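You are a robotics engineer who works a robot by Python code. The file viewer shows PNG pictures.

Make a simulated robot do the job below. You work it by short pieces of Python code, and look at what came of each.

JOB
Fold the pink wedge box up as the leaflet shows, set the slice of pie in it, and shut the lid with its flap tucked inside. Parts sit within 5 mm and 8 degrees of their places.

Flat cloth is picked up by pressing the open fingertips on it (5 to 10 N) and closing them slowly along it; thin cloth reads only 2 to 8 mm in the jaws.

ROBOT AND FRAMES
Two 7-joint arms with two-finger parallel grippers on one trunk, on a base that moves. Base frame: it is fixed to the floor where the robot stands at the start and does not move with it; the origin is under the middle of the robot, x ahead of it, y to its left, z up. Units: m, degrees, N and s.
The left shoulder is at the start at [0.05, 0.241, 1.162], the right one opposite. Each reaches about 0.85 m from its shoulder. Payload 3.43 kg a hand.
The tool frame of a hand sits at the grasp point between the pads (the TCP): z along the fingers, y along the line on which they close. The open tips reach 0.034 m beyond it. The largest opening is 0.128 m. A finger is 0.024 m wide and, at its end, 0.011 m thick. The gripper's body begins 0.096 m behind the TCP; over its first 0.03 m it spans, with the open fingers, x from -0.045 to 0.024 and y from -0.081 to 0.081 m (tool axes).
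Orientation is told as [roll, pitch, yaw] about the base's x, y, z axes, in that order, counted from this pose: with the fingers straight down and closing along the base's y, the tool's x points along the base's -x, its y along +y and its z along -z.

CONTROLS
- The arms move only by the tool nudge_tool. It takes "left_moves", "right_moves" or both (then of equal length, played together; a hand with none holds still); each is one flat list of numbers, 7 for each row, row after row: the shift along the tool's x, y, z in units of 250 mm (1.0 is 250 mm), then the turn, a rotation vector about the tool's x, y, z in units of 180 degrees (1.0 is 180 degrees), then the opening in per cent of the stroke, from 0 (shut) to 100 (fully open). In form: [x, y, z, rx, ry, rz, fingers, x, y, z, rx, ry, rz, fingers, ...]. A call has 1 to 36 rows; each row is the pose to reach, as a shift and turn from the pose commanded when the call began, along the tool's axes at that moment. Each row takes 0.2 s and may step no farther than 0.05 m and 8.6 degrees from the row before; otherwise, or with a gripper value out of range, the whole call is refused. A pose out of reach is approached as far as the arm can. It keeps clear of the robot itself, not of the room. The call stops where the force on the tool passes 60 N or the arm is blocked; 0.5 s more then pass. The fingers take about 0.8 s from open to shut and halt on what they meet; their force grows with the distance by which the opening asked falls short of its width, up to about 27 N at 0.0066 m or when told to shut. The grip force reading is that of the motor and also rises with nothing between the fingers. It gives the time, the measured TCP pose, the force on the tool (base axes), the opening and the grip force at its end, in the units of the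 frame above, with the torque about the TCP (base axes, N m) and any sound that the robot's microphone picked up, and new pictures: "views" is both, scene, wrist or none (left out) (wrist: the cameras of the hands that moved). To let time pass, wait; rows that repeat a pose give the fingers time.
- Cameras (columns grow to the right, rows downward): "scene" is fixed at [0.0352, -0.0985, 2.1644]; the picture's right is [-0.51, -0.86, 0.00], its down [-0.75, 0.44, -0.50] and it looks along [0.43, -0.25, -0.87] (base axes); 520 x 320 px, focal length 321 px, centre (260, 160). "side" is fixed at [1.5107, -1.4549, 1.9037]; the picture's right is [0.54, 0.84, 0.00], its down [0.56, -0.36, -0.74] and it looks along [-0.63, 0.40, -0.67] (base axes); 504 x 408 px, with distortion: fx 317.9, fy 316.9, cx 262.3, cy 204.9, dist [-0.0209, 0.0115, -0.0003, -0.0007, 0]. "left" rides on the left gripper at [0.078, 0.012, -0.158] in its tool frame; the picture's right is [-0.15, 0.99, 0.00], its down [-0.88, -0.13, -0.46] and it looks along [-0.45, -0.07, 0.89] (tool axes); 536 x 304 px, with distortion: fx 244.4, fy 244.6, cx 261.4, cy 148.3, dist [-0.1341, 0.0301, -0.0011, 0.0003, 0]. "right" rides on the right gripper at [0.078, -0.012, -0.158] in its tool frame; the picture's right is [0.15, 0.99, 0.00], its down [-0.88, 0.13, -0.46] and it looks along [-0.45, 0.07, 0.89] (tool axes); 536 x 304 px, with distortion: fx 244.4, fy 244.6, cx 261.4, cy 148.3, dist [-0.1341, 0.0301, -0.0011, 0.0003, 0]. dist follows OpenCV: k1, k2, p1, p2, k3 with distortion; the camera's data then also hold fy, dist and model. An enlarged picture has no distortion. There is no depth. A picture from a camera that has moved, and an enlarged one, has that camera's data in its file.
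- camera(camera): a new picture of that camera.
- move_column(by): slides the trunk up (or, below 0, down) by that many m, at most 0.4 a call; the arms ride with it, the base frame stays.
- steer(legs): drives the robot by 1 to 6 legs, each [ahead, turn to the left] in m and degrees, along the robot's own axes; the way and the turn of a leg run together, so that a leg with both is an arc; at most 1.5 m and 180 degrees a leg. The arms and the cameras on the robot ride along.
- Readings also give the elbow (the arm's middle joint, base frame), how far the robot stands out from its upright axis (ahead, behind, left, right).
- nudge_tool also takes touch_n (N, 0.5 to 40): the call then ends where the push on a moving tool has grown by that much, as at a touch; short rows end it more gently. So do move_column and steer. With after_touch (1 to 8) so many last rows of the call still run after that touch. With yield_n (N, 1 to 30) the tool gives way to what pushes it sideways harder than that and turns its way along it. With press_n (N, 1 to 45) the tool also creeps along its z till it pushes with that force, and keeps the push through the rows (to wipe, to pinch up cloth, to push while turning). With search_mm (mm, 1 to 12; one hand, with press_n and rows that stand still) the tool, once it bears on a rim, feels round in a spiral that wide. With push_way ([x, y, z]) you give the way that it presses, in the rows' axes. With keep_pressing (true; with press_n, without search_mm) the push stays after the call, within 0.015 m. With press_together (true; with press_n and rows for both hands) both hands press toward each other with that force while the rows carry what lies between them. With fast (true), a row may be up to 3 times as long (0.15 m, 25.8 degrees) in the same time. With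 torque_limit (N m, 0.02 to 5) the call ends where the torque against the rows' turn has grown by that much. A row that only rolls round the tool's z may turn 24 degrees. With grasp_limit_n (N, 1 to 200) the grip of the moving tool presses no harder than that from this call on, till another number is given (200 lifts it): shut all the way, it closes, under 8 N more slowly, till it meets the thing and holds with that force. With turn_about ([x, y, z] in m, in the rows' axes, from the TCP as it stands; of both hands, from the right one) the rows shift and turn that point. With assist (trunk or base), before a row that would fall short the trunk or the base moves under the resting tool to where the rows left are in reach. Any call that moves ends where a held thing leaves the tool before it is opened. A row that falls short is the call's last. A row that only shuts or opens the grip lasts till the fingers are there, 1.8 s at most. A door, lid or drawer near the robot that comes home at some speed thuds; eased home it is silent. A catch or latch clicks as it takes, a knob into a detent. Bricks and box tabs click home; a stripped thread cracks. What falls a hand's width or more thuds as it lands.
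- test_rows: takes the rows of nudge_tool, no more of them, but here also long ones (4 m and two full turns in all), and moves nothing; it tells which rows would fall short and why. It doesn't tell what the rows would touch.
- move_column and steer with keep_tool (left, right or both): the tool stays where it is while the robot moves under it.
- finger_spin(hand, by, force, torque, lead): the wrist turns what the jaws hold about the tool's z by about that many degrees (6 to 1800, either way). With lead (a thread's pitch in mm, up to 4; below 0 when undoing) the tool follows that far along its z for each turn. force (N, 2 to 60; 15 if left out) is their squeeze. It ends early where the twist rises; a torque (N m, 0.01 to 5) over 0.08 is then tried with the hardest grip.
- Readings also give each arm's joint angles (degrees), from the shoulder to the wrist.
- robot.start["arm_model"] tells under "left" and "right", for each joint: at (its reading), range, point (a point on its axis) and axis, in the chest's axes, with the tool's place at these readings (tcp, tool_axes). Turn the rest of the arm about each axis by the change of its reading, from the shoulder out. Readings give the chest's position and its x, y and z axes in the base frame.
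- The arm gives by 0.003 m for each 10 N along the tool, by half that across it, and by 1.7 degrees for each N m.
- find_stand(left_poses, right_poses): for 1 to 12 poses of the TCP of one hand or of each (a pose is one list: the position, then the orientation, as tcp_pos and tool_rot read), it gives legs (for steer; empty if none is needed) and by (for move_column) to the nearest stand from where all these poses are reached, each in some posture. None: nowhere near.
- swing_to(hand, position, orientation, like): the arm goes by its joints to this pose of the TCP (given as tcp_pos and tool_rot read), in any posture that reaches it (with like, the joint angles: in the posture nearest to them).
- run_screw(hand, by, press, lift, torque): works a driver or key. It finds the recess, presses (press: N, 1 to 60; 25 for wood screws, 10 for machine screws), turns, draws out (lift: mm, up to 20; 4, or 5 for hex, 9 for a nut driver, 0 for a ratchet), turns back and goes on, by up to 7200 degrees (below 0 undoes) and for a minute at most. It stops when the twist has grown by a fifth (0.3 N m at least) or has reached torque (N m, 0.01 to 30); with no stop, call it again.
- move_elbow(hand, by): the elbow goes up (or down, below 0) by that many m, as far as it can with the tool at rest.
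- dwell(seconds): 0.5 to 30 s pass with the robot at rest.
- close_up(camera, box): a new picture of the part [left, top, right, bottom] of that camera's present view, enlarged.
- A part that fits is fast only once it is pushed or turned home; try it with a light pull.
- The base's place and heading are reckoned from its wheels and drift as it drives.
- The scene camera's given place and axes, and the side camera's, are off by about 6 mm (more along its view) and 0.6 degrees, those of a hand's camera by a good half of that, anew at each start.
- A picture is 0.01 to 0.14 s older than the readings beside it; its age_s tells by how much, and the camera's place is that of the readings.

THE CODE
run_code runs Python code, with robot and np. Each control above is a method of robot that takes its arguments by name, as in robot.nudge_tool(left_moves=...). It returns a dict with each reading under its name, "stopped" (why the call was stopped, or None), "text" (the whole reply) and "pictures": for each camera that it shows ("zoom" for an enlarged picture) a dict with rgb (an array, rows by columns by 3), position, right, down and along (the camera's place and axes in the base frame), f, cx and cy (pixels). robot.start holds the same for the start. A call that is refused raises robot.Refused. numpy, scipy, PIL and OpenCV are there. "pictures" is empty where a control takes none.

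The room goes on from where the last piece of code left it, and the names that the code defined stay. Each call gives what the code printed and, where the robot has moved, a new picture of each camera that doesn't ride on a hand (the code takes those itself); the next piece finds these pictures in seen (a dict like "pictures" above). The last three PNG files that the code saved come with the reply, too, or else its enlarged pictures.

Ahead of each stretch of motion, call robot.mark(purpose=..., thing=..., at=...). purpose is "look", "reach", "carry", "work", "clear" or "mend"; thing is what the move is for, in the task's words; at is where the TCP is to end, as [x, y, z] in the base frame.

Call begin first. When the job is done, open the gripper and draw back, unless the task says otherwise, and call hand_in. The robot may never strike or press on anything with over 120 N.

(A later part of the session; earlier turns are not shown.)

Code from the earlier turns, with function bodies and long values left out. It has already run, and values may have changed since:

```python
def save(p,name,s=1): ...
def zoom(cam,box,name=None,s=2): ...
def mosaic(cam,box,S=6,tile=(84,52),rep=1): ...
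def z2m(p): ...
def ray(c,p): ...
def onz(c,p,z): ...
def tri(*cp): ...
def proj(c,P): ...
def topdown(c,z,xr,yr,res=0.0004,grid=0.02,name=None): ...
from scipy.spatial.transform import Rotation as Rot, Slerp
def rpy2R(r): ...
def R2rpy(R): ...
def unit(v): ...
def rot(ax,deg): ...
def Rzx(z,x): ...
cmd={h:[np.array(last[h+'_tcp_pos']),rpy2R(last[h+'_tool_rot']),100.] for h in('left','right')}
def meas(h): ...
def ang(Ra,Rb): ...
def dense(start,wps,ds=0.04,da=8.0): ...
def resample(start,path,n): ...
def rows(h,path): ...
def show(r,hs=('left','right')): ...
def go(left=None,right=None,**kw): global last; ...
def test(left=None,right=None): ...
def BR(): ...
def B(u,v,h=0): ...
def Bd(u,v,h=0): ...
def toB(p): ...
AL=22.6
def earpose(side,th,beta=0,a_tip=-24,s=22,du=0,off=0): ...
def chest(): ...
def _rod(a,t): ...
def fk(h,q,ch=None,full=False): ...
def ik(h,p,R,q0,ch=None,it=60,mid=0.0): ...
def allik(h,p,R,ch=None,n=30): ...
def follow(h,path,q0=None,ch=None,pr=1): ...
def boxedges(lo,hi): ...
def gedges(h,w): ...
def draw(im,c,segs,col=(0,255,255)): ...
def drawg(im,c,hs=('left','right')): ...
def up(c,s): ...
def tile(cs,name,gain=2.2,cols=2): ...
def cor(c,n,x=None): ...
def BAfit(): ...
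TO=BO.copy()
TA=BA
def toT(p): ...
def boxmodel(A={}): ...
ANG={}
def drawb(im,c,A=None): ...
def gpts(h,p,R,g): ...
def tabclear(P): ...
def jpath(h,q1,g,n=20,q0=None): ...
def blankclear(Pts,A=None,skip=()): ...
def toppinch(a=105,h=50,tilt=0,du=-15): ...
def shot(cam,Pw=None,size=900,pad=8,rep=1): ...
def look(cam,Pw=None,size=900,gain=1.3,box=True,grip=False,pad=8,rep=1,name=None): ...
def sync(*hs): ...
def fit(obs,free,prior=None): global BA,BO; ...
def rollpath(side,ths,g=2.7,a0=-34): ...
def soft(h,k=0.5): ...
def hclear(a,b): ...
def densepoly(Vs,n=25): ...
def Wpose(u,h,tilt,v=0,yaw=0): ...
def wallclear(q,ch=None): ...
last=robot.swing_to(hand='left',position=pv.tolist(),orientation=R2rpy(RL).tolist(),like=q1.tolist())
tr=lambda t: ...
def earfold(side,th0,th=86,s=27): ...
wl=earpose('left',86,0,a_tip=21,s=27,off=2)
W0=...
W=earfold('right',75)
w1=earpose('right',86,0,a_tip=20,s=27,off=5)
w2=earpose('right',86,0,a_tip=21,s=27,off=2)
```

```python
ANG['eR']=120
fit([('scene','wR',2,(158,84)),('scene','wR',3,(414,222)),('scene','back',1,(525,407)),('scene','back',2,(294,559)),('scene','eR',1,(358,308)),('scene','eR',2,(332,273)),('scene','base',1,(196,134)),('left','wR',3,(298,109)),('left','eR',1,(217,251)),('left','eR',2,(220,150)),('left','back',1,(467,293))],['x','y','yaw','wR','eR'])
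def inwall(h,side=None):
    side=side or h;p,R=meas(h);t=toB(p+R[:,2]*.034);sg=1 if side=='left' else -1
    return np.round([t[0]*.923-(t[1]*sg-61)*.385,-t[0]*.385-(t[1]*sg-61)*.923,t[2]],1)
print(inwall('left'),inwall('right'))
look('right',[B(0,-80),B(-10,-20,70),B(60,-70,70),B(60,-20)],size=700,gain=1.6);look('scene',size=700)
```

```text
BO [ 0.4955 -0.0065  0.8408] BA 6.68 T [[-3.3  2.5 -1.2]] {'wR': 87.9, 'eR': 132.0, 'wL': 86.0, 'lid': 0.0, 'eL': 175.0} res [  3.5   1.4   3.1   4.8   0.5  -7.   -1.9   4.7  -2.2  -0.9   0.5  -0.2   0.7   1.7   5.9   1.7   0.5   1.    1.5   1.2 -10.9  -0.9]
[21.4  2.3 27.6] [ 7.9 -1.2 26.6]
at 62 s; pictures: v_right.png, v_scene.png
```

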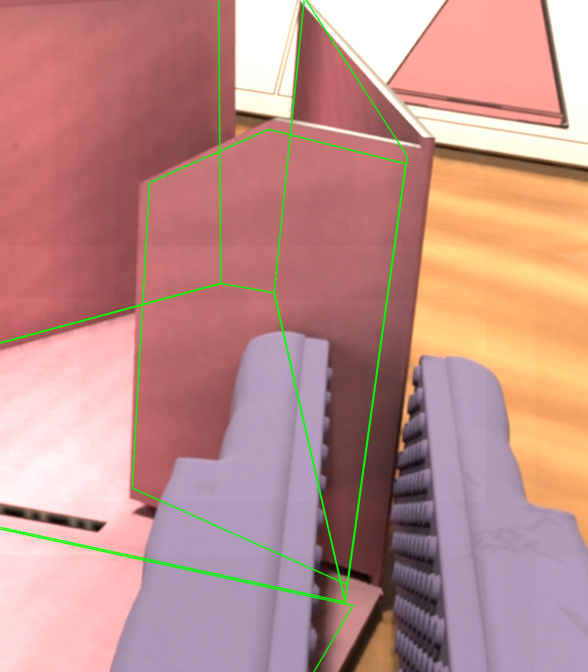

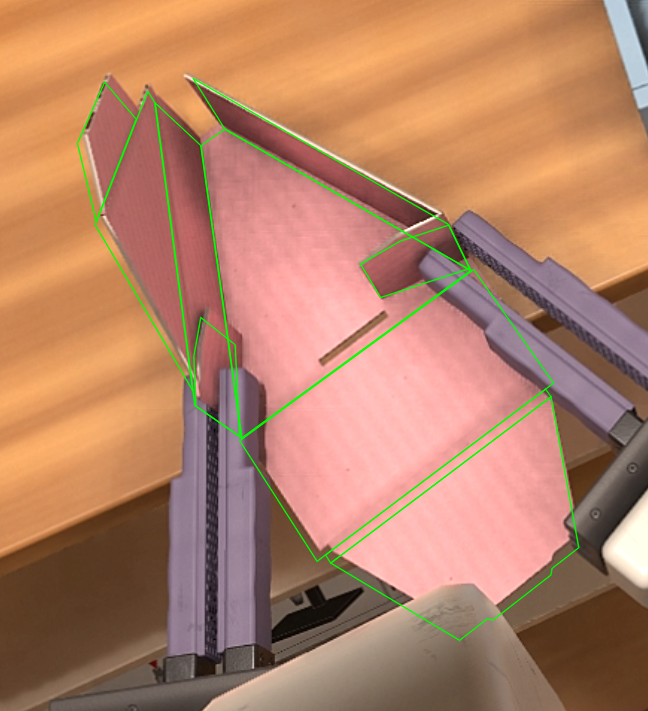

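```python
BO=np.array([0.4905,-0.008,0.8408]);BA=1.0
w=earpose('right',85,0,a_tip=8,s=27,off=11)
robot.mark(purpose='mend',thing="wedge box's right ear",at=w[0].tolist())
go(right=[earpose('right',86,0,a_tip=10,s=27,off=4)+(12,),w+(21,)],grasp_limit_n=200)
go(left=[tuple(cmd['left'])],grasp_limit_n=200);show(last,['right'])
ANG.update(wR=85,eR=110)
look('right',size=700,gain=1.4);look('scene',size=700);look('left',size=700)
```

```text
t 62.8 stopped: None
  right [0.4629, -0.0728, 0.8691] [-87.8, 85.2, 115.9] F [0.3, -2.7, -0.7] M [0.0, -0.03, -0.05] w 0.0275 1.5 q [21.5, 43.3, -75.1, 115.4, -67.4, -48.1, -71.3]
  > right joints allow a turn about the tool's z of: [360.0, -110.0]
  err right [-1.3942 -1.2855  0.444 ] 0.29
t 63.6 stopped: None
  left [0.4755, 0.06, 0.8687] [94.7, 86.1, -110.2] F [0.7, 2.7, 2.5] M [0.04, -0.18, 0.1] w 0.0034 27.2 q [-0.1, 30.2, -46.1, 112.8, -70.4, -25.4, -85.4]
  > left_mean force: [0.39, 2.46, 2.04]
  > right_mean force: [-0.42, -2.84, 0.26]
  > left joints allow a turn about the tool's z of: [100.0, -290.0]
  err left [0.5308 1.8529 0.8263] 0.44
t 63.6 stopped: None
  right [0.4626, -0.0725, 0.8691] [-87.6, 85.2, 116.1] F [0.7, -3.0, 1.1] M [-0.05, 0.01, -0.11] w 0.0274 1.0 q [21.5, 43.3, -75.1, 115.4, -67.5, -48.1, -71.2]
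  > left_mean force: [0.39, 2.46, 2.04]
  > right_mean force: [-0.42, -2.84, 0.26]
  > left joints allow a turn about the tool's z of: [100.0, -290.0]
at 64 s; pictures: scene, side, v_right.png, v_scene.png, v_left.png
```

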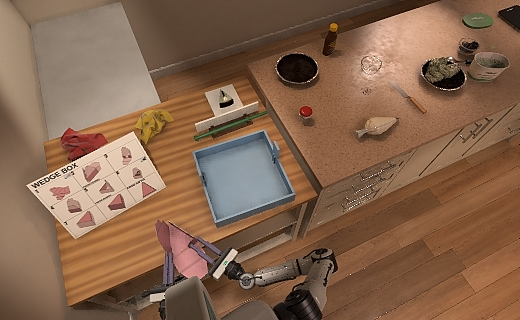

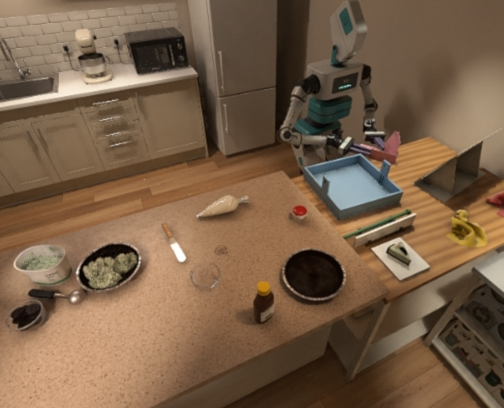

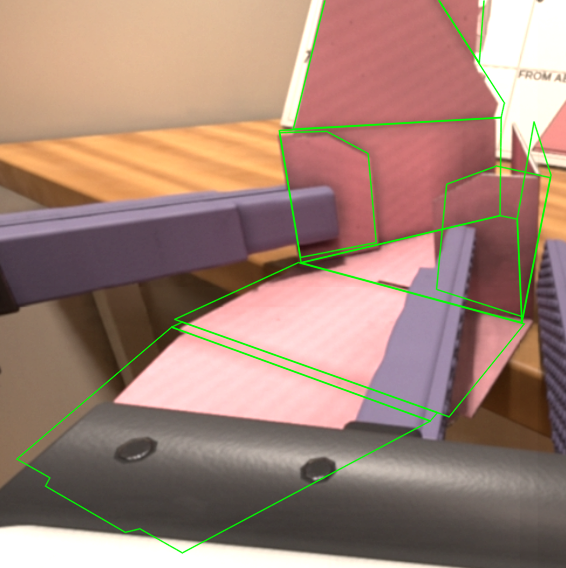

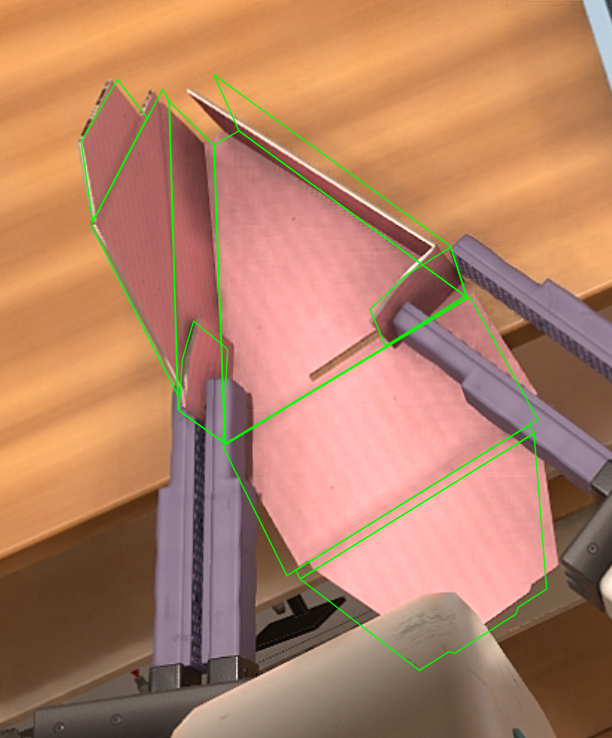

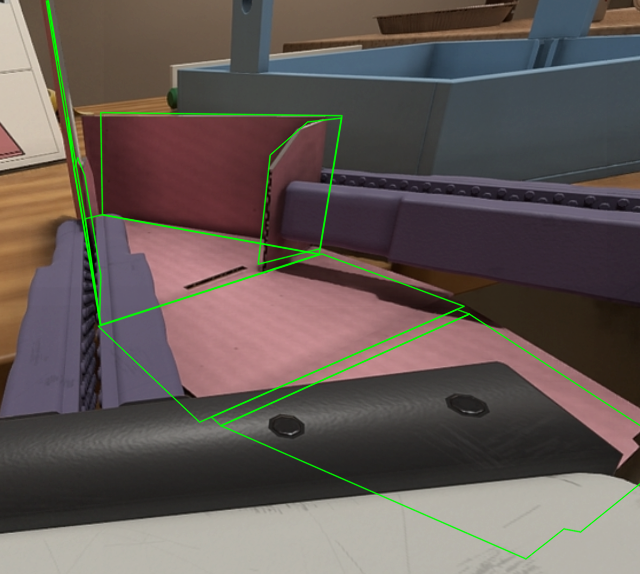

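```python
fit([('scene','wR',2,(188,90)),('scene','wR',3,(435,246)),('scene','back',1,(538,395)),('scene','back',2,(295,567)),('scene','inn',1,(558,566)),('scene','base',1,(230,131)),('left','wR',3,(326,119)),('left','eR',1,(262,270)),('right','wR',3,(540,174)),('right','wR',2,(513,124)),('right','back',1,(470,419))],['x','y','yaw','wR','eR'])
print(inwall('left'),inwall('right'))
def PE(side,a,m0,w,t=86,s=28): return earpose(side,t,0,a_tip=a,s=s,off=m0-w/2)+(w/1.28,)
W=[PE('right',11,21,25),PE('right',17,15.5,18)]
for w in W: print(blankclear(gpts('right',*w),skip=('eR','wR')))
go(right=dense(cmd['right'],W));show(last,['left'])
ANG.update(wR=86,eR=135)
look('right',size=700,gain=1.4);look('scene',size=700)
```

```text
BO [ 0.4938 -0.0102  0.8408] BA 3.91 T [[-4.5 -1.3 -1.2]] {'wR': 92.9, 'eR': 104.4, 'wL': 86.0, 'lid': 0.0, 'eL': 175.0} res [ 0.2 -0.6  0.   0.7  1.6  2.3  1.3  0.2  0.4  0.4 -1.5 -0.8  0.2 -1.3 -0.5  1.5 -0.8 -1.4  1.3 -3.3  1.1 -3.1]
[17.4 -0.6 28.1] [ 1.7 12.8 28.2]
(14.3, 'inn')
(12.0, 'inn')
t 65.1 stopped: None
  right [0.4797, -0.0743, 0.8703] [-88.4, 86.1, 118.4] F [-0.7, -0.7, 0.2] M [0.02, 0.01, 0.03] w 0.0181 0.7 q [24.1, 44.7, -74.5, 113.2, -68.1, -42.7, -68.0]
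  > right joints allow a turn about the tool's z of: [360.0, -110.0]
  err right [-1.0263  0.2597  1.1148] 0.33
t 65.1 stopped: None
  left [0.4749, 0.0575, 0.8677] [94.4, 86.0, -110.5] F [0.3, 1.0, 2.0] M [-0.04, -0.16, 0.12] w 0.0034 27.0 q [-0.1, 30.1, -46.1, 112.8, -70.3, -25.4, -85.4]
  > right joints allow a turn about the tool's z of: [360.0, -110.0]
at 65 s; pictures: scene, side, v_right.png, v_scene.png
```

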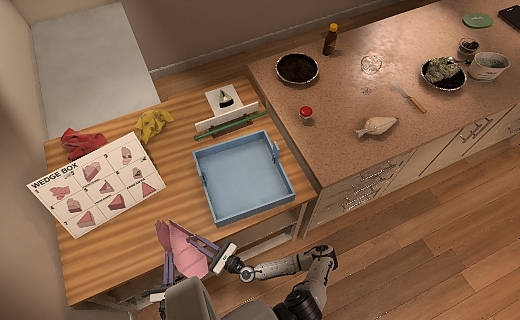

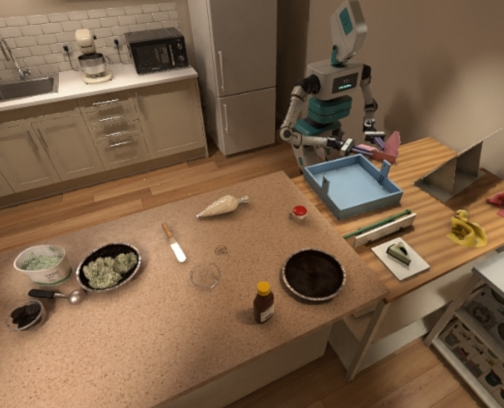

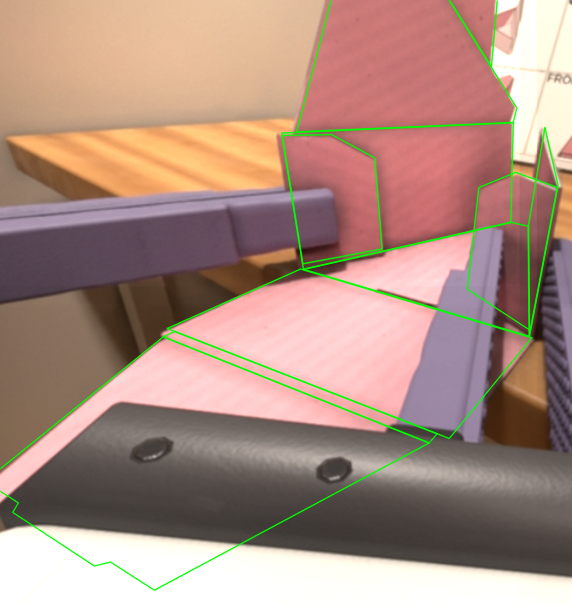

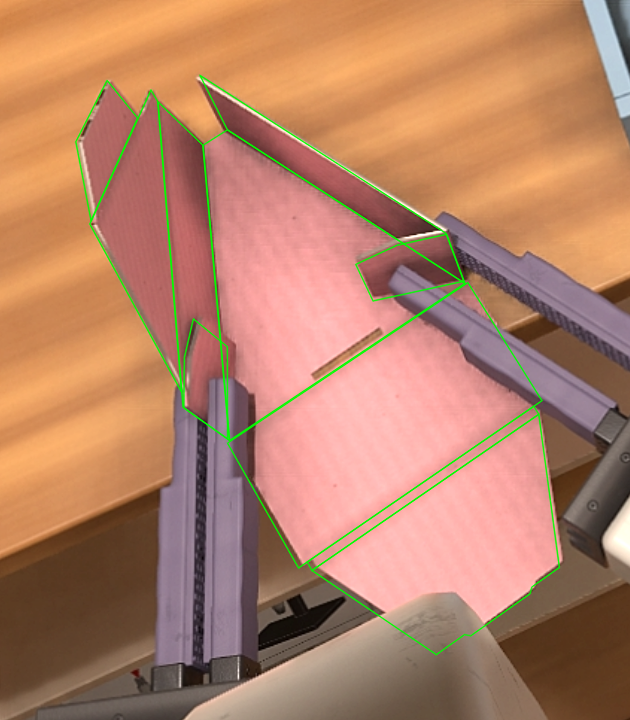

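```python
soft('right',0.4)
w1=earpose('right',86,0,a_tip=21,s=28,off=5);w2=earpose('right',86,0,a_tip=22.5,s=28,off=1.5)
robot.mark(purpose='work',thing="wedge box's right ear",at=w2[0].tolist())
go(right=[w1+(10,),w2+(5,),w2+(0,)],grasp_limit_n=9);show(last,['left'])
ANG.update(eR=175)
look('scene',size=700)
# plan: release, then right hand to the floor's front; left turns the box square
rel=[PE('right',20,12,14),PE('right',12,21,25),PE('right',-2,24,27),PE('right',-22,22,24,s=40)]
def holdpose(h,u=96,yaw=12):
    R=Rzx([0,0,-1],rot([0,0,1],yaw)@Bd(1,0));return B(u,0,h+34),R
sv=(BO.copy(),BA)
BO=TO+rot([0,0,1],TA)@np.array([-.004,-.004,0]);BO[2]=.8408;BA=-9;NB=(BO.copy(),BA)
pth=dense(cmd['right'],rel+[(B(0,-55,125),Rzx(Bd(.8,.3,-.7),[0,0,1]),5),(B(70,-28,125),Rzx(Bd(.15,.1,-1),Bd(1,.2)),0),holdpose(60)+(0,),holdpose(6)+(0,)])
for w in pth[3:]: print(toB(w[0]).round(),blankclear(gpts('right',*w),dict(wL=68,wR=74,eL=175,eR=103)),hclear(gpts('right',*w),gpts('left',*earpose('left',68,0,a_tip=19,s=27),3)))
follow('right',pth,pr=3);test(right=pth)
BO,BA=sv
```

```text
t 66.4 stopped: None
  right [0.4873, -0.0772, 0.8673] [-89.1, 86.0, 117.3] F [0.3, -1.4, 0.8] M [0.02, 0.01, 0.13] w 0.0049 7.8 q [24.6, 44.3, -74.0, 112.0, -68.1, -42.1, -67.3]
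  > right joints allow a turn about the tool's z of: [360.0, -110.0]
  err right [-0.5744 -0.6321 -1.5364] 0.13
t 66.4 stopped: None
  left [0.4752, 0.0579, 0.8678] [93.9, 86.0, -111.1] F [0.7, 0.9, 1.0] M [-0.01, -0.08, 0.07] w 0.0034 26.5 q [0.0, 30.3, -46.1, 112.8, -70.2, -25.2, -85.4]
  > right joints allow a turn about the tool's z of: [360.0, -110.0]
[-37. -83.  41.] (5.8, 'eR') 100
[-31. -79.  55.] (0.3, 'eR') 98
[-24. -74.  69.] (0.3, 'wR') 97
[-18. -69.  83.] (0.1, 'eR') 98
[-12. -64.  97.] (8.8, 'eR') 99
[ -6. -60. 111.] (20.1, 'eR') 102
[  0. -55. 125.] (32.0, 'eR') 106
[ 12. -50. 125.] (31.2, 'wR') 102
[ 23. -46. 125.] (29.8, 'wR') 99
[ 35. -42. 125.] (29.0, 'wR') 97
[ 47. -37. 125.] (28.8, 'wR') 97
[ 58. -32. 125.] (29.3, 'wR') 96
[ 70. -28. 125.] (30.3, 'wR') 97
[ 83. -14. 109.] (21.8, 'wR') 87
[96.  0. 94.] (22.4, 'wR') 82
[96.  0. 67.] (15.0, 'wR') 78
[96.  0. 40.] (5.3, 'wL') 74
0 [ 24.  44. -74. 112. -68. -43. -68.] err 0.0000 elbow [ 0.15 -0.44  0.95]
3 [ 20.  50. -74. 120. -70. -46. -69.] err 0.0000 elbow [ 0.13 -0.47  0.96]
6 [  35.   45.  -72.  134.  -17.  -66. -106.] err 0.0000 elbow [ 0.19 -0.45  0.97]
9 [  54.   31.  -65.  130.   20.  -95. -115.] err 0.0000 elbow [ 0.28 -0.38  1.01]
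12 [  66.   23.  -60.  109.   46.  -99. -119.] err 0.0000 elbow [ 0.32 -0.35  1.05]
15 [  77.   14.  -62.   77.   65. -101. -127.] err 0.0000 elbow [ 0.35 -0.3   1.1 ]
18 [  81.   -1.  -71.   45.   70.  -96. -140.] err 0.0000 elbow [ 0.36 -0.22  1.12]
19 [  79.   -1.  -73.   44.   70.  -93. -140.] err 0.0000 elbow [ 0.36 -0.22  1.11]
every row is in reach
at 66 s; pictures: scene, side, v_scene.png
```

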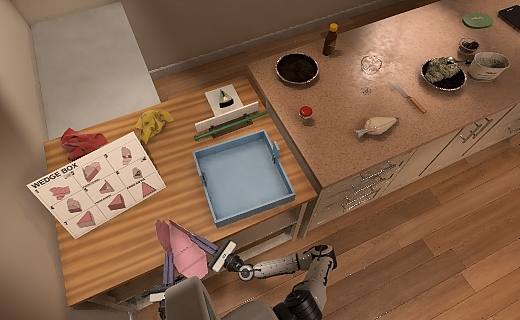

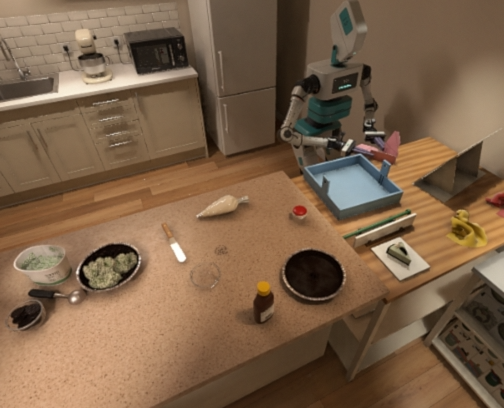

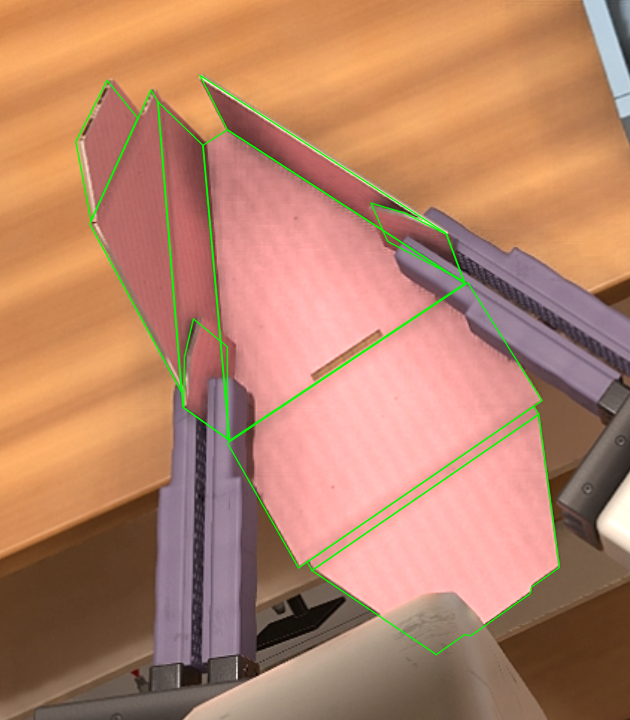

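```python
soft('right',0.4);soft('left',0.5)
rel=[PE('right',20,12,14),PE('right',12,21,25),PE('right',-4,23,27),PE('right',-28,18,24,s=45)]
r1=dense(cmd['right'],rel+[(B(-45,-72,105),Rzx(Bd(.9,.35,-.25),[0,0,1]),12)])
oldO,oldA=BO.copy(),BA
BO,BA=NB[0].copy(),NB[1]
r2=dense(r1[-1],[(B(0,-55,128),Rzx(Bd(.8,.3,-.7),[0,0,1]),5),(B(70,-28,125),Rzx(Bd(.15,.1,-1),Bd(1,.2)),0),holdpose(50,94)+(0,)])
Qz=rot([0,0,1],BA-oldA);pl,Rl,_=cmd['left']
pl2=BO+Qz@(pl-oldO);Rl2=Qz@Rl
ax=Bd(np.cos(np.radians(AL)),-np.sin(np.radians(AL)));Qa=rot(ax,-17);pl3=B(0,61)+Qa@(pl2-B(0,61))
l2=dense(cmd['left'],[(pl3,Qa@Rl2,0,7)]);l2+=[l2[-1]]*(len(r2)-len(l2))
robot.mark(purpose='reach',thing='wedge box (hold its floor down)',at=holdpose(0,94)[0].tolist())
go(right=r1+r2,left=[tuple(cmd['left'])]*len(r1)+l2,grasp_limit_n=200)
ANG.update(wL=69,wR=74,eR=103)
print(wallclear(last['left_joint angles']))
look('scene',size=700);look('left',size=700);look('right',size=700)
```

```text
t 70.6 stopped: None
  left [0.4949, 0.0655, 0.8673] [95.4, 69.1, -122.7] F [0.0, -0.9, 3.8] M [-0.06, -0.01, 0.04] w 0.0034 27.0 q [8.3, 37.8, -47.4, 105.9, -101.4, -12.9, -26.0]
  right [0.588, -0.0269, 0.9256] [-0.1, -0.1, -177.3] F [0.1, -0.1, 0.3] M [-0.02, 0.05, 0.01] w 0.0 21.2 q [79.6, -2.7, -62.6, 43.7, 62.5, -100.9, -141.6]
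  > left joints allow a turn about the tool's z of: [200.0, -200.0]
  > right joints allow a turn about the tool's z of: [330.0, -30.0]
  err left [-0.133   1.0935  1.3121] 0.13
  err right [1.2089 0.6953 0.8   ] 0.33
71
at 71 s; pictures: scene, side, v_scene.png, v_left.png, v_right.png
```

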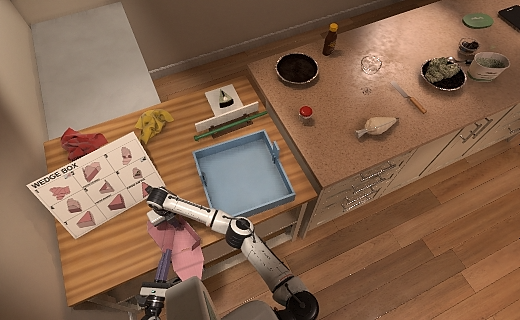

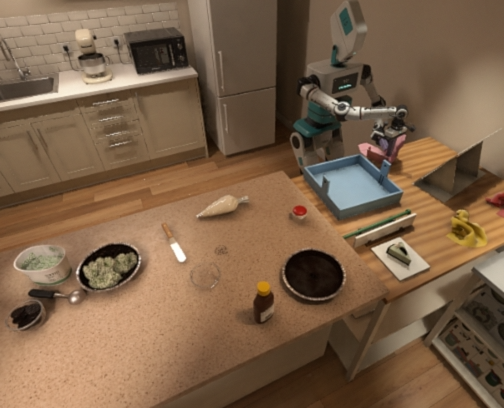

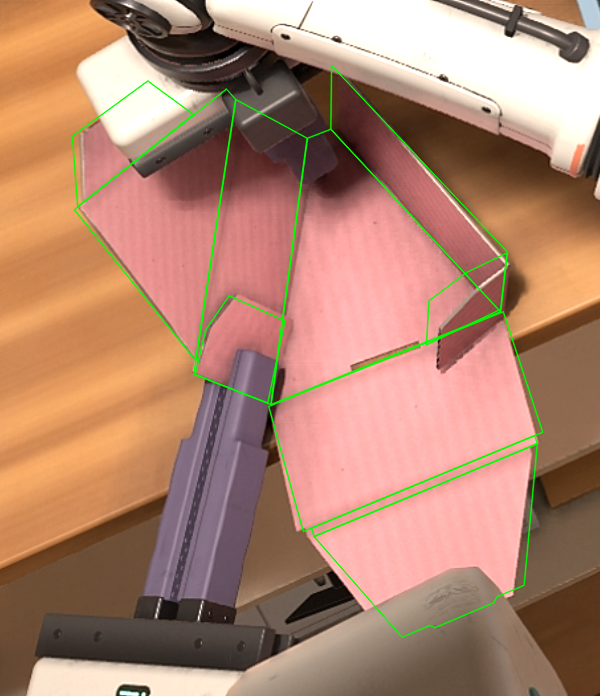

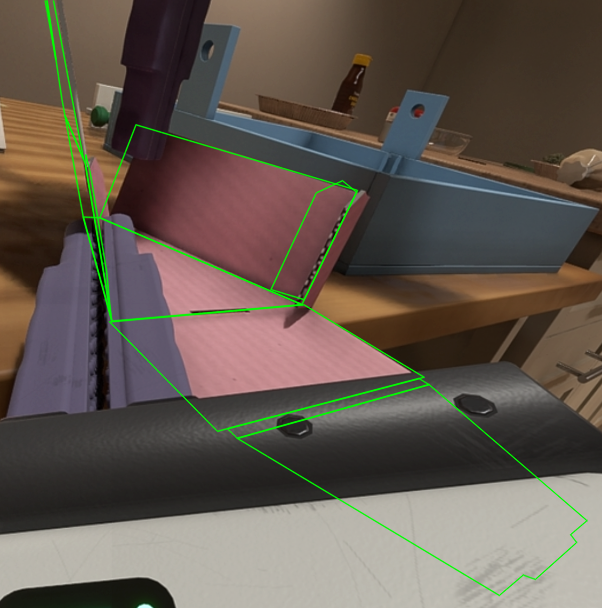

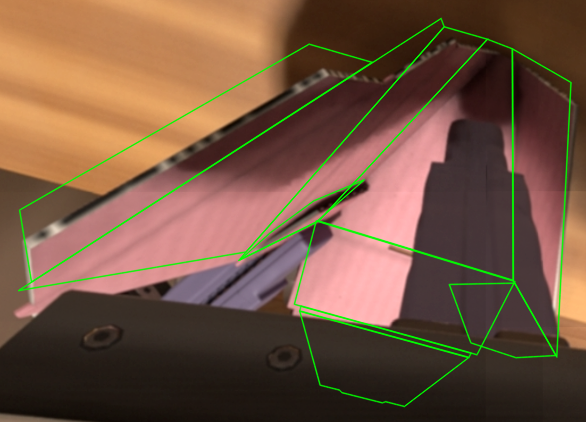

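```python
ANG['eR']=75
fit([('scene','wR',3,(507,264)),('scene','back',1,(539,440)),('scene','back',2,(296,531)),('scene','inn',1,(515,591)),('scene','eR',1,(442,373)),('scene','eR',2,(438,333)),('scene','lid',3,(81,210)),('left','wR',3,(365,191)),('left','back',1,(412,376)),('left','eR',2,(344,203))],['x','y','yaw','wR','eR','wL'])
look('right',size=700,gain=2.2);print(toB(meas('right')[0]))
```

```text
BO [ 0.4933 -0.0111  0.8408] BA -10.35 T [[-4.9 -2.3 -1.2]] {'wR': 76.2, 'eR': 83.1, 'wL': 70.4, 'lid': 0.0, 'eL': 175.0} res [-2.7 -1.7 -0.7 -0.6  0.1  0.8  0.1  0.5 -1.3 -0.9  0.9 -1.1 -0.2 -2.  -2.7 -0.3  5.7  2.2  1.2  1.3]
[96.0289  1.4762 84.8   ]
at 71 s; pictures: v_right.png
```

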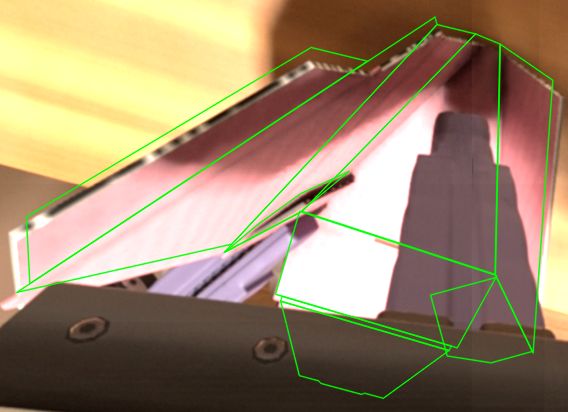

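```python
soft('right',0.6);soft('left',0.5)
hp=holdpose(7,93)
robot.mark(purpose='work',thing='wedge box (hold its floor down)',at=holdpose(0,93)[0].tolist())
pl,Rl,_=cmd['left'];print(inwall('left'),Rl[:,1])
inw=Rl[:,1]*np.sign(-Rl[1,1])
go(right=dense(cmd['right'],[hp+(0,3)]),left=[(pl,Rl,0),(pl,Rl,0),(pl+inw*.003,Rl,8)])
soft('right',0.5);p0,Q0,_=cmd['right']
go(right=[(p0,Q0,0)]*4,press_n=16,keep_pressing=True);sync('right')
rel=[PE('left',18,15,17,70),PE('left',10,21,25,70),PE('left',-6,22,27,70),PE('left',-30,12,20,70,s=32),PE('left',-50,-12,12,66,s=36)]
robot.mark(purpose='reach',thing="wedge box's back wall",at=B(-125,25,-14).tolist())
go(left=dense(cmd['left'],rel));show(last,['right'])
ANG.update(eL=90)
look('scene',size=700);look('left',size=700);look('right',size=700,gain=2)
```

```text
[17.  -6.  27.6] [-0.5812 -0.7318  0.3558]
t 71.8 stopped: None
  left [0.4926, 0.0639, 0.8664] [95.2, 69.0, -122.8] F [-0.2, 0.6, -0.5] M [0.02, 0.0, -0.03] w 0.0104 0.3 q [7.5, 37.3, -46.7, 106.4, -100.6, -12.4, -27.5]
  right [0.5866, -0.0276, 0.8837] [0.0, -0.1, -178.1] F [0.6, -0.2, 0.0] M [-0.06, -0.01, -0.01] w 0.0 21.3 q [75.2, -2.0, -63.7, 44.8, 60.5, -97.3, -140.5]
  > left joints allow a turn about the tool's z of: [200.0, -200.0]
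  > right joints allow a turn about the tool's z of: [320.0, -30.0]
  err left [-0.6228  1.1423 -1.3114] 0.13
  err right [1.8449 0.2078 1.9   ] 0.27
t 72.8 stopped: None
  right [0.5869, -0.0277, 0.8761] [0.0, 0.2, -178.0] F [-3.2, -2.1, 15.9] M [-0.07, 0.12, -0.01] w 0.0 21.7 q [74.6, -2.3, -63.9, 44.1, 60.0, -96.4, -140.9]
  > left_mean force: [-0.09, 0.58, -0.16]
  > right_mean force: [-0.88, -0.92, 8.38]
  > right_still pressing with: 16
  > right joints allow a turn about the tool's z of: [320.0, -30.0]
  err right [ 1.2225  0.0039 -6.65  ] 0.34
t 75.0 stopped: None
  left [0.4532, 0.1217, 0.8654] [90.1, 66.1, -123.0] F [0.7, -0.5, 0.0] M [0.01, 0.01, 0.02] w 0.0126 0.0 q [-18.4, 25.0, -16.0, 115.1, -69.4, 9.2, -69.3]
  > right_still pressing with: 16
  > left joints allow a turn about the tool's z of: [110.0, -360.0]
  err left [ 2.5415  1.0078 -0.9664] 0.17
t 75.0 stopped: None
  right [0.587, -0.0275, 0.8761] [0.1, 0.2, -177.9] F [-0.8, -2.3, 15.2] M [-0.06, 0.1, 0.02] w 0.0 20.8 q [74.6, -2.4, -64.0, 44.0, 60.0, -96.3, -141.0]
  > right_still pressing with: 16
  > left joints allow a turn about the tool's z of: [110.0, -360.0]
at 75 s; pictures: scene, side, v_scene.png, v_left.png, v_right.png
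```

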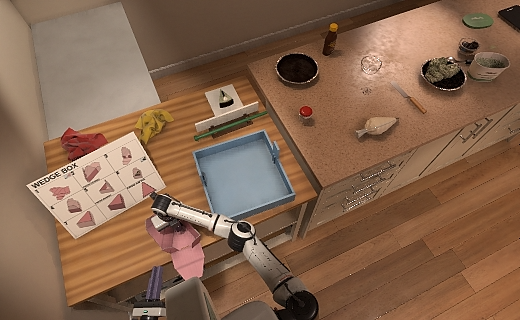

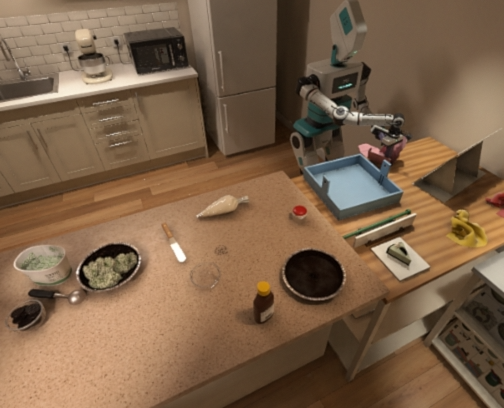

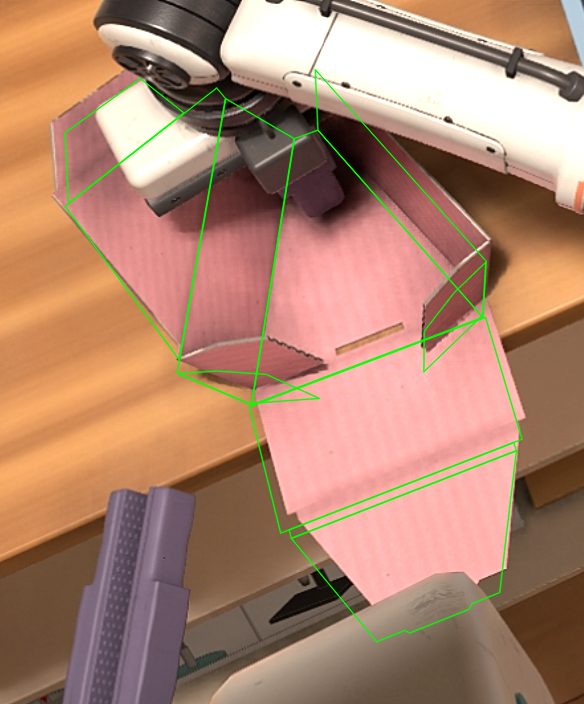

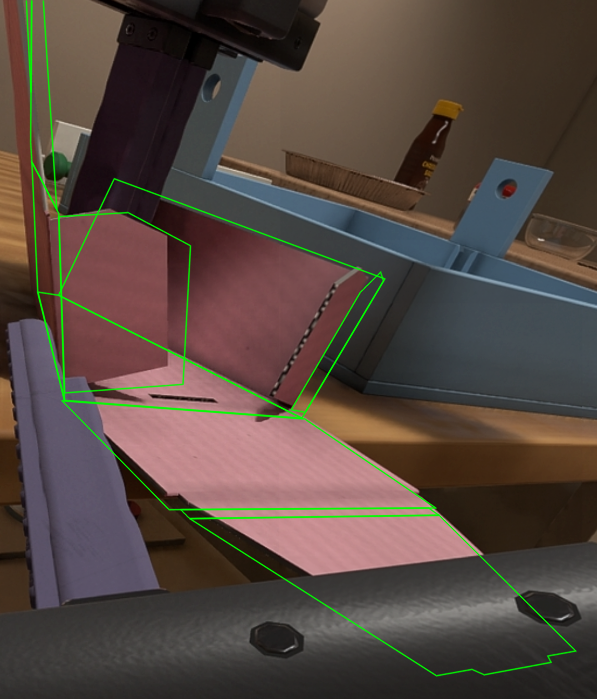

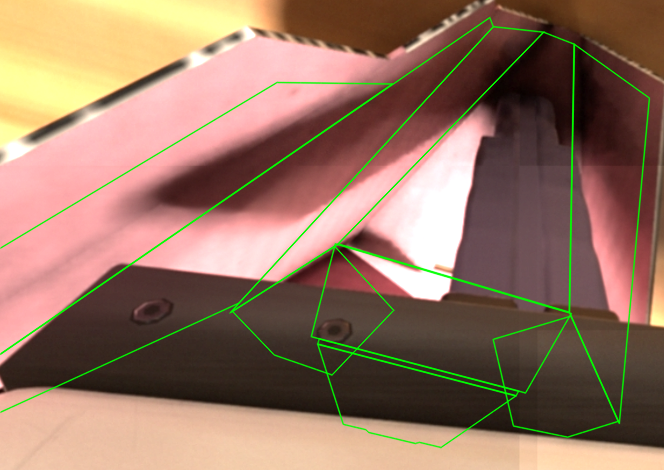

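```python
fit([('scene','wR',3,(490,242)),('scene','back',1,(525,417)),('scene','back',2,(287,514)),('scene','inn',1,(507,568)),('scene','eR',1,(425,350)),('scene','eR',2,(423,307)),('scene','lid',3,(53,194)),('scene','wL',3,(181,358)),('scene','eL',1,(327,366)),('scene','eL',2,(268,338)),('left','wR',3,(360,268)),('left','back',1,(418,490)),('left','back',2,(167,494)),('left','eR',2,(334,284)),('left','eR',1,(271,395)),('left','eL',1,(167,365)),('left','eL',2,(167,236)),('left','wL',3,(48,214))],['x','y','yaw','wR','eR','wL','eL','lid'])
print(toB(meas('right')[0]))
look('scene',size=700);look('right',size=700,gain=2)
```

```text
BO [ 0.5015 -0.016   0.8408] BA -8.86 T [[ 3.9 -6.2 -1.2]] {'wR': 77.0, 'eR': 86.6, 'wL': 69.4, 'lid': -2.1, 'eL': 101.2} res [-2.9 -1.4  0.1 -1.  -0.1  0.1  0.  -0.4 -1.5 -1.1 -1.   0.1 -0.  -0.2 -1.5 -0.3 -2.6 -1.4 -0.3  0.6  3.4  0.9  0.5  0.4  0.2  0.2  1.5 -0.7  1.
  0.6  0.8 -0.2  2.  -1.1  1.7 -1.5]
[86.2058  1.8265 35.3   ]
at 75 s; pictures: v_scene.png, v_right.png
```

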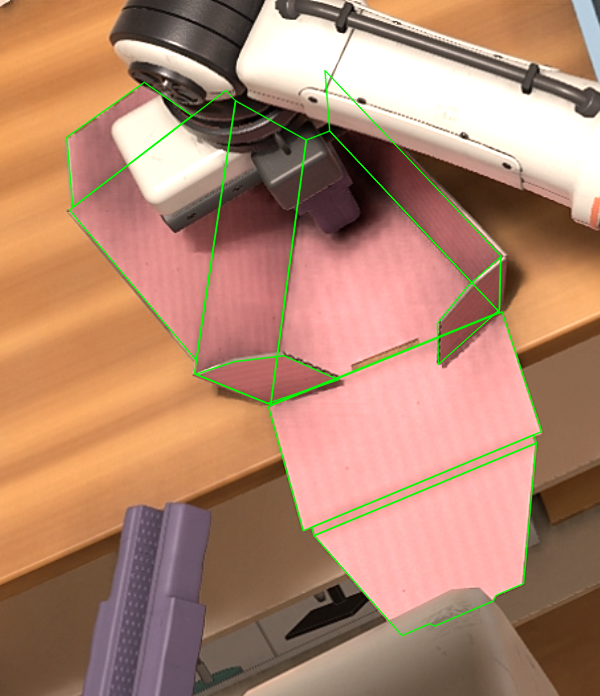

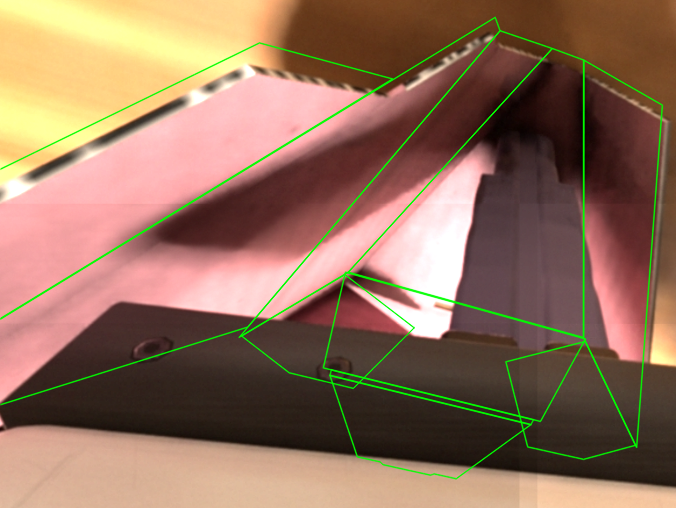

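```python
print(blankclear(gpts('right',*meas('right'),0),skip=('base',)),blankclear(gpts('right',meas('right')[0]+Bd(.008,-.001),meas('right')[1],0),skip=('base','wL','wR')))
def chain(beta,gam,r):
    b,g=np.radians([beta,gam]);m=(b+g)/2
    S1=np.array([-.5-66.5*np.cos(b),66.5*np.sin(b)]);S2=S1+4.4*np.array([-np.cos(m),np.sin(m)])
    return S2+r*np.array([-np.cos(g),np.sin(g)])+.75*np.array([-np.sin(g),-np.cos(g)])
def Wrow(beta,gam,tau,w,yaw=0,r=33):
    t=np.array([np.cos(np.radians(tau)),np.sin(np.radians(tau))])
    D=chain(beta,gam,r) if gam+tau>=180 else chain(beta,gam,r+9)-9*t
    if w is None or w<0:
        nb=np.array([np.sin(np.radians(beta)),np.cos(np.radians(beta))]);w=((D-[-.5,0])@nb+.75)/(t@nb)-(w or 0)
    mid=D-t*w/2
    p,R=Wpose(mid[0],mid[1],tau,0,yaw)
    n=Bd(np.sin(np.radians(gam)),0,np.cos(np.radians(gam)));p=p-n*abs(R[:,0]@n)*.012
    return (p,R,w/1.28),dict(back=beta,sp=(gam-beta)/2,inn=(gam-beta)/2)
SCH=[(0,0,90,0,-40),(10,15,88,0,-38),(20,30,85,0,-35),(30,44,80,0,-32),(40,58,74,0,-28),(50,72,69,5,-24),(60,86,64,14,-19),(70,99,60,24,-14),(80,113,57,35,-9),(88,126,54,46,-4),(91,140,50,54,0),(92,155,45,60,0),(92,170,39,62,0),(93,185,32,-4,0),(95,200,25,-2,0),(97,215,20,0,0),(97,230,17,0,0),(97,245,15,0,0)]
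WP=[Wrow(*s) for s in SCH]
GR=gpts('right',meas('right')[0]+Bd(.008,-.001),meas('right')[1],0)
p0,R0w,_=WP[0][0]
pre=dense(cmd['left'],[(Wpose(-85,92,5,90,0,-32)[0],Slerp([0,1],Rot.from_matrix([cmd['left'][1],R0w]))(.55).as_matrix(),0),(Wpose(-112,72,-20,90,0,-40)[0]*0+p0+Bd(0,.072,-.013),R0w,0),(p0+Bd(0,.01,-.012),R0w,0)])
pre=dense(cmd['left'],[(B(-115,118,8),Slerp([0,1],Rot.from_matrix([cmd['left'][1],R0w]))(.6).as_matrix(),0),(p0+Bd(0,.068,-.014),R0w,0),(p0+Bd(0,.01,-.013),R0w,0)])
for w in pre: G=gpts('left',*w);print(toB(w[0]).round(),blankclear(G),round(tabclear(G)))
for s,(w,A) in zip(SCH,WP):
    G=gpts('left',*w);AA={**ANG,**A};print(s,toB(w[0]+w[1][:,2]*.034).round(),round(w[2]*1.28),blankclear(G,AA,('inn',)),round(tabclear(G)),'R',hclear(G,GR),blankclear(GR,AA,('base','wL','wR','lid','flap')))
follow('left',pre+[w for w,A in WP],pr=3);test(left=pre+[w for w,A in WP])
```

```text
(5.6, 'wL') (6.2, 'flap')
Traceback (most recent call last):
  File "code54", line 19, in <module>
    pre=dense(cmd['left'],[(Wpose(-85,92,5,90,0,-32)[0],Slerp([0,1],Rot.from_matrix([cmd['left'][1],R0w]))(.55).as_matrix(),0),(Wpose(-112,72,-20,90,0,-40)[0]*0+p0+Bd(0,.072,-.013),R0w,0),(p0+Bd(0,.01,-.012),R0w,0)])
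                            ~~~~~^^^^^^^^^^^^^^^^^^^
TypeError: Wpose() takes from 3 to 5 positional arguments but 6 were given
at 75 s; pictures: none, as the robot has not moved
```

```python
pre=dense(cmd['left'],[(B(-115,122,8),Slerp([0,1],Rot.from_matrix([cmd['left'][1],R0w]))(.6).as_matrix(),0),(p0+Bd(0,.068,-.014),R0w,0),(p0+Bd(0,.01,-.013),R0w,0)])
for w in pre: G=gpts('left',*w);print(toB(w[0]).round(),blankclear(G),round(tabclear(G)))
for s,(w,A) in zip(SCH,WP):
    G=gpts('left',*w);AA={**ANG,**A};print(s,toB(w[0]+w[1][:,2]*.034).round(),round(w[2]*1.28),blankclear(G,AA,('inn',)),round(tabclear(G)),'R',hclear(G,GR),blankclear(GR,AA,('base','wL','wR','lid','flap')))
follow('left',pre+[w for w,A in WP],pr=3);test(left=pre+[w for w,A in WP])
```

```text
[-79. 126.  23.] (37.3, 'back') 14
[-86. 126.  20.] (35.7, 'back') 21
[-93. 125.  17.] (34.6, 'back') 27
[-100.  124.   14.] (35.1, 'back') 32
[-108.  123.   11.] (37.4, 'back') 39
[-115.  122.    8.] (40.4, 'inn') 47
[-121.  114.    0.] (34.4, 'inn') 54
[-127.  106.   -8.] (29.4, 'inn') 61
[-133.   98.  -16.] (25.7, 'inn') 68
[-139.   90.  -24.] (24.0, 'inn') 76
[-139.   61.  -23.] (12.2, 'inn') 77
[-139.   32.  -23.] (11.3, 'inn') 78
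(0, 0, 90, 0, -40) [-113.   -0.  -10.] 0 (34.3, 'sp') 78 R 186 (81.0, 'back')
(10, 15, 88, 0, -38) [-112.   -0.   12.] 0 (34.2, 'sp') 77 R 183 (81.0, 'back')
(20, 30, 85, 0, -35) [-106.   -0.   33.] 0 (32.9, 'sp') 75 R 171 (81.0, 'back')
(30, 44, 80, 0, -32) [-97.   0.  52.] 0 (31.2, 'sp') 76 R 153 (81.0, 'back')
(40, 58, 74, 0, -28) [-84.   0.  70.] 0 (29.7, 'sp') 79 R 133 (81.0, 'back')
(50, 72, 69, 5, -24) [-68.  -0.  82.] 5 (26.4, 'sp') 79 R 112 (81.0, 'back')
(60, 86, 64, 14, -19) [-50.  -0.  89.] 14 (21.2, 'sp') 76 R 89 (81.0, 'back')
(70, 99, 60, 24, -14) [-31.   0.  91.] 24 (15.7, 'sp') 71 R 68 (59.6, 'inn')
(80, 113, 57, 35, -9) [-12.  -0.  87.] 35 (8.3, 'sp') 63 R 47 (32.7, 'inn')
(88, 126, 54, 46, -4) [ 3.  0. 80.] 46 (6.8, 'back') 51 R 36 (15.4, 'inn')
(91, 140, 50, 54, 0) [10.  0. 72.] 54 (7.7, 'back') 42 R 34 (23.2, 'inn')
(92, 155, 45, 60, 0) [13.  0. 64.] 60 (9.6, 'back') 34 R 30 (15.6, 'inn')
(92, 170, 39, 62, 0) [13.  0. 57.] 62 (11.9, 'back') 30 R 27 (10.8, 'inn')
(93, 185, 32, -4, 0) [18.  0. 54.] 49 (4.0, 'back') 35 R 25 (10.1, 'inn')
(95, 200, 25, -2, 0) [20. -0. 49.] 44 (2.5, 'back') 34 R 21 (10.6, 'inn')
(97, 215, 20, 0, 0) [39.  0. 49.] 0 (9.0, 'sp') 45 R 7 (15.8, 'inn')
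(97, 230, 17, 0, 0) [34. -0. 42.] 0 (2.7, 'sp') 39 R 2 (27.1, 'inn')
(97, 245, 15, 0, 0) [27. -0. 37.] 0 (1.2, 'back') 34 R 4 (41.2, 'inn')
0 [-19.  28. -17. 116. -67.   8. -64.] err 0.0000 elbow [-0.02  0.38  0.89]
3 [-21.  32. -17. 117. -56.  12. -52.] err 0.0000 elbow [-0.03  0.4   0.91]
6 [-23.  34. -17. 114. -46.  18. -43.] err 0.0000 elbow [-0.03  0.41  0.91]
9 [-22.  32. -20. 109. -38.  25. -35.] err 0.0000 elbow [-0.03  0.4   0.91]
12 [-19.  28. -30. 113. -43.  14. -35.] err 0.0000 elbow [-0.03  0.38  0.89]
15 [  3.  44. -55. 133. -31. -29. -32.] err 0.0000 elbow [0.07 0.44 0.93]
18 [ 26.  27. -60. 137.  -5. -76. -44.] err 0.0000 elbow [0.18 0.37 0.91]
21 [ 34.  10. -57. 122.  -5. -95. -42.] err 0.0000 elbow [0.23 0.28 0.91]
24 [  40.    2.  -51.  110.    6. -105.  -44.] err 0.0000 elbow [0.26 0.24 0.93]
27 [  53.   -4.  -44.   87.   24. -110.  -48.] err 0.0000 elbow [0.3  0.2  0.99]
29 [  55.   -3.  -46.   84.   30. -111.  -46.] err 0.0000 elbow [0.31 0.21 1.  ]
left hand would fall short: row 28, 29, 30 (row 28: the arm would meet the other arm; short by 0.012 m and 3.0 degrees; the last pose is in reach with the trunk moved by 0.05 m; with assist the robot looks for a place from which the rows are in reach)
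at 75 s; pictures: scene, side
```

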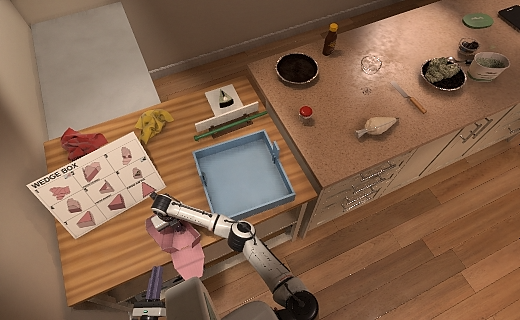

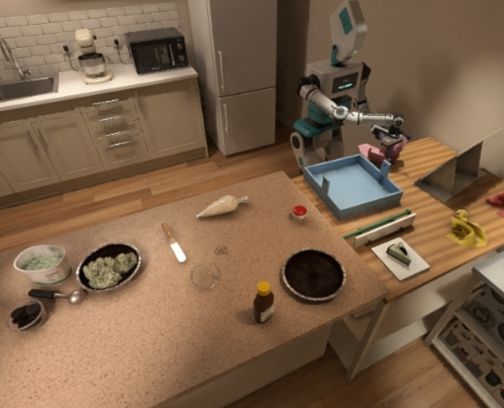

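```python
SCH[-5:]=[(93,185,34,-4,0),(95,200,28,-2,0),(97,215,24,None,0),(97,230,22,None,0),(97,243,20,None,0)]
WP=[Wrow(*s) for s in SCH]
soft('left',0.6)
p0,Q0,_=cmd['right'];n=len(pre)
d=Bd(.008,-.001)
pR_=[(p0+[0,0,.011],Q0,0),(p0+d+[0,0,.012],Q0,0)]
pR_+=[pR_[-1]]*(n-2)
go(left=pre,right=pR_);print(toB(meas('right')[0]),wallclear(last['left_joint angles']))
sync('right');p0,Q0,_=cmd['right']
go(right=[(p0,Q0,0)]*3,press_n=16,keep_pressing=True);sync('right')
soft('left',0.6)
test(left=[w for w,A in WP])
look('scene',size=700);look('right',size=700,gain=2)
```

```text
t 78.4 stopped: None
  left [0.3671, 0.0361, 0.817] [90.1, 0.0, -138.8] F [-1.2, 0.3, 1.0] M [-0.01, 0.0, -0.01] w 0.0 21.8 q [-20.5, 26.6, -27.8, 110.2, -43.3, 18.4, -35.9]
  right [0.5937, -0.03, 0.8801] [0.0, 0.0, -178.2] F [0.3, 0.7, 1.6] M [0.02, 0.0, 0.01] w 0.0 21.7 q [75.7, -3.2, -63.6, 41.1, 60.1, -96.1, -142.6]
  > left joints allow a turn about the tool's z of: [160.0, -300.0]
  > right joints allow a turn about the tool's z of: [330.0, -30.0]
  err left [-1.5613 -0.8081 -1.05  ] 0.11
  err right [-0.9507 -0.0804 -8.    ] 0.28
[93.2108  0.3878 39.3   ] 135
t 79.2 stopped: None
  right [0.5932, -0.0308, 0.876] [-0.1, 0.0, -178.0] F [-1.1, -2.4, 17.2] M [-0.07, 0.11, 0.0] w 0.0 21.2 q [75.3, -3.4, -63.7, 40.5, 59.7, -95.4, -143.0]
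  > left_mean force: [-0.16, 0.16, -0.03]
  > right_mean force: [-0.86, -0.65, 8.37]
  > right_still pressing with: 16
  > right joints allow a turn about the tool's z of: [330.0, -30.0]
  err right [-0.5 -0.8 -4.1] 0.22
every row is in reach
at 79 s; pictures: scene, side, v_scene.png, v_right.png
```

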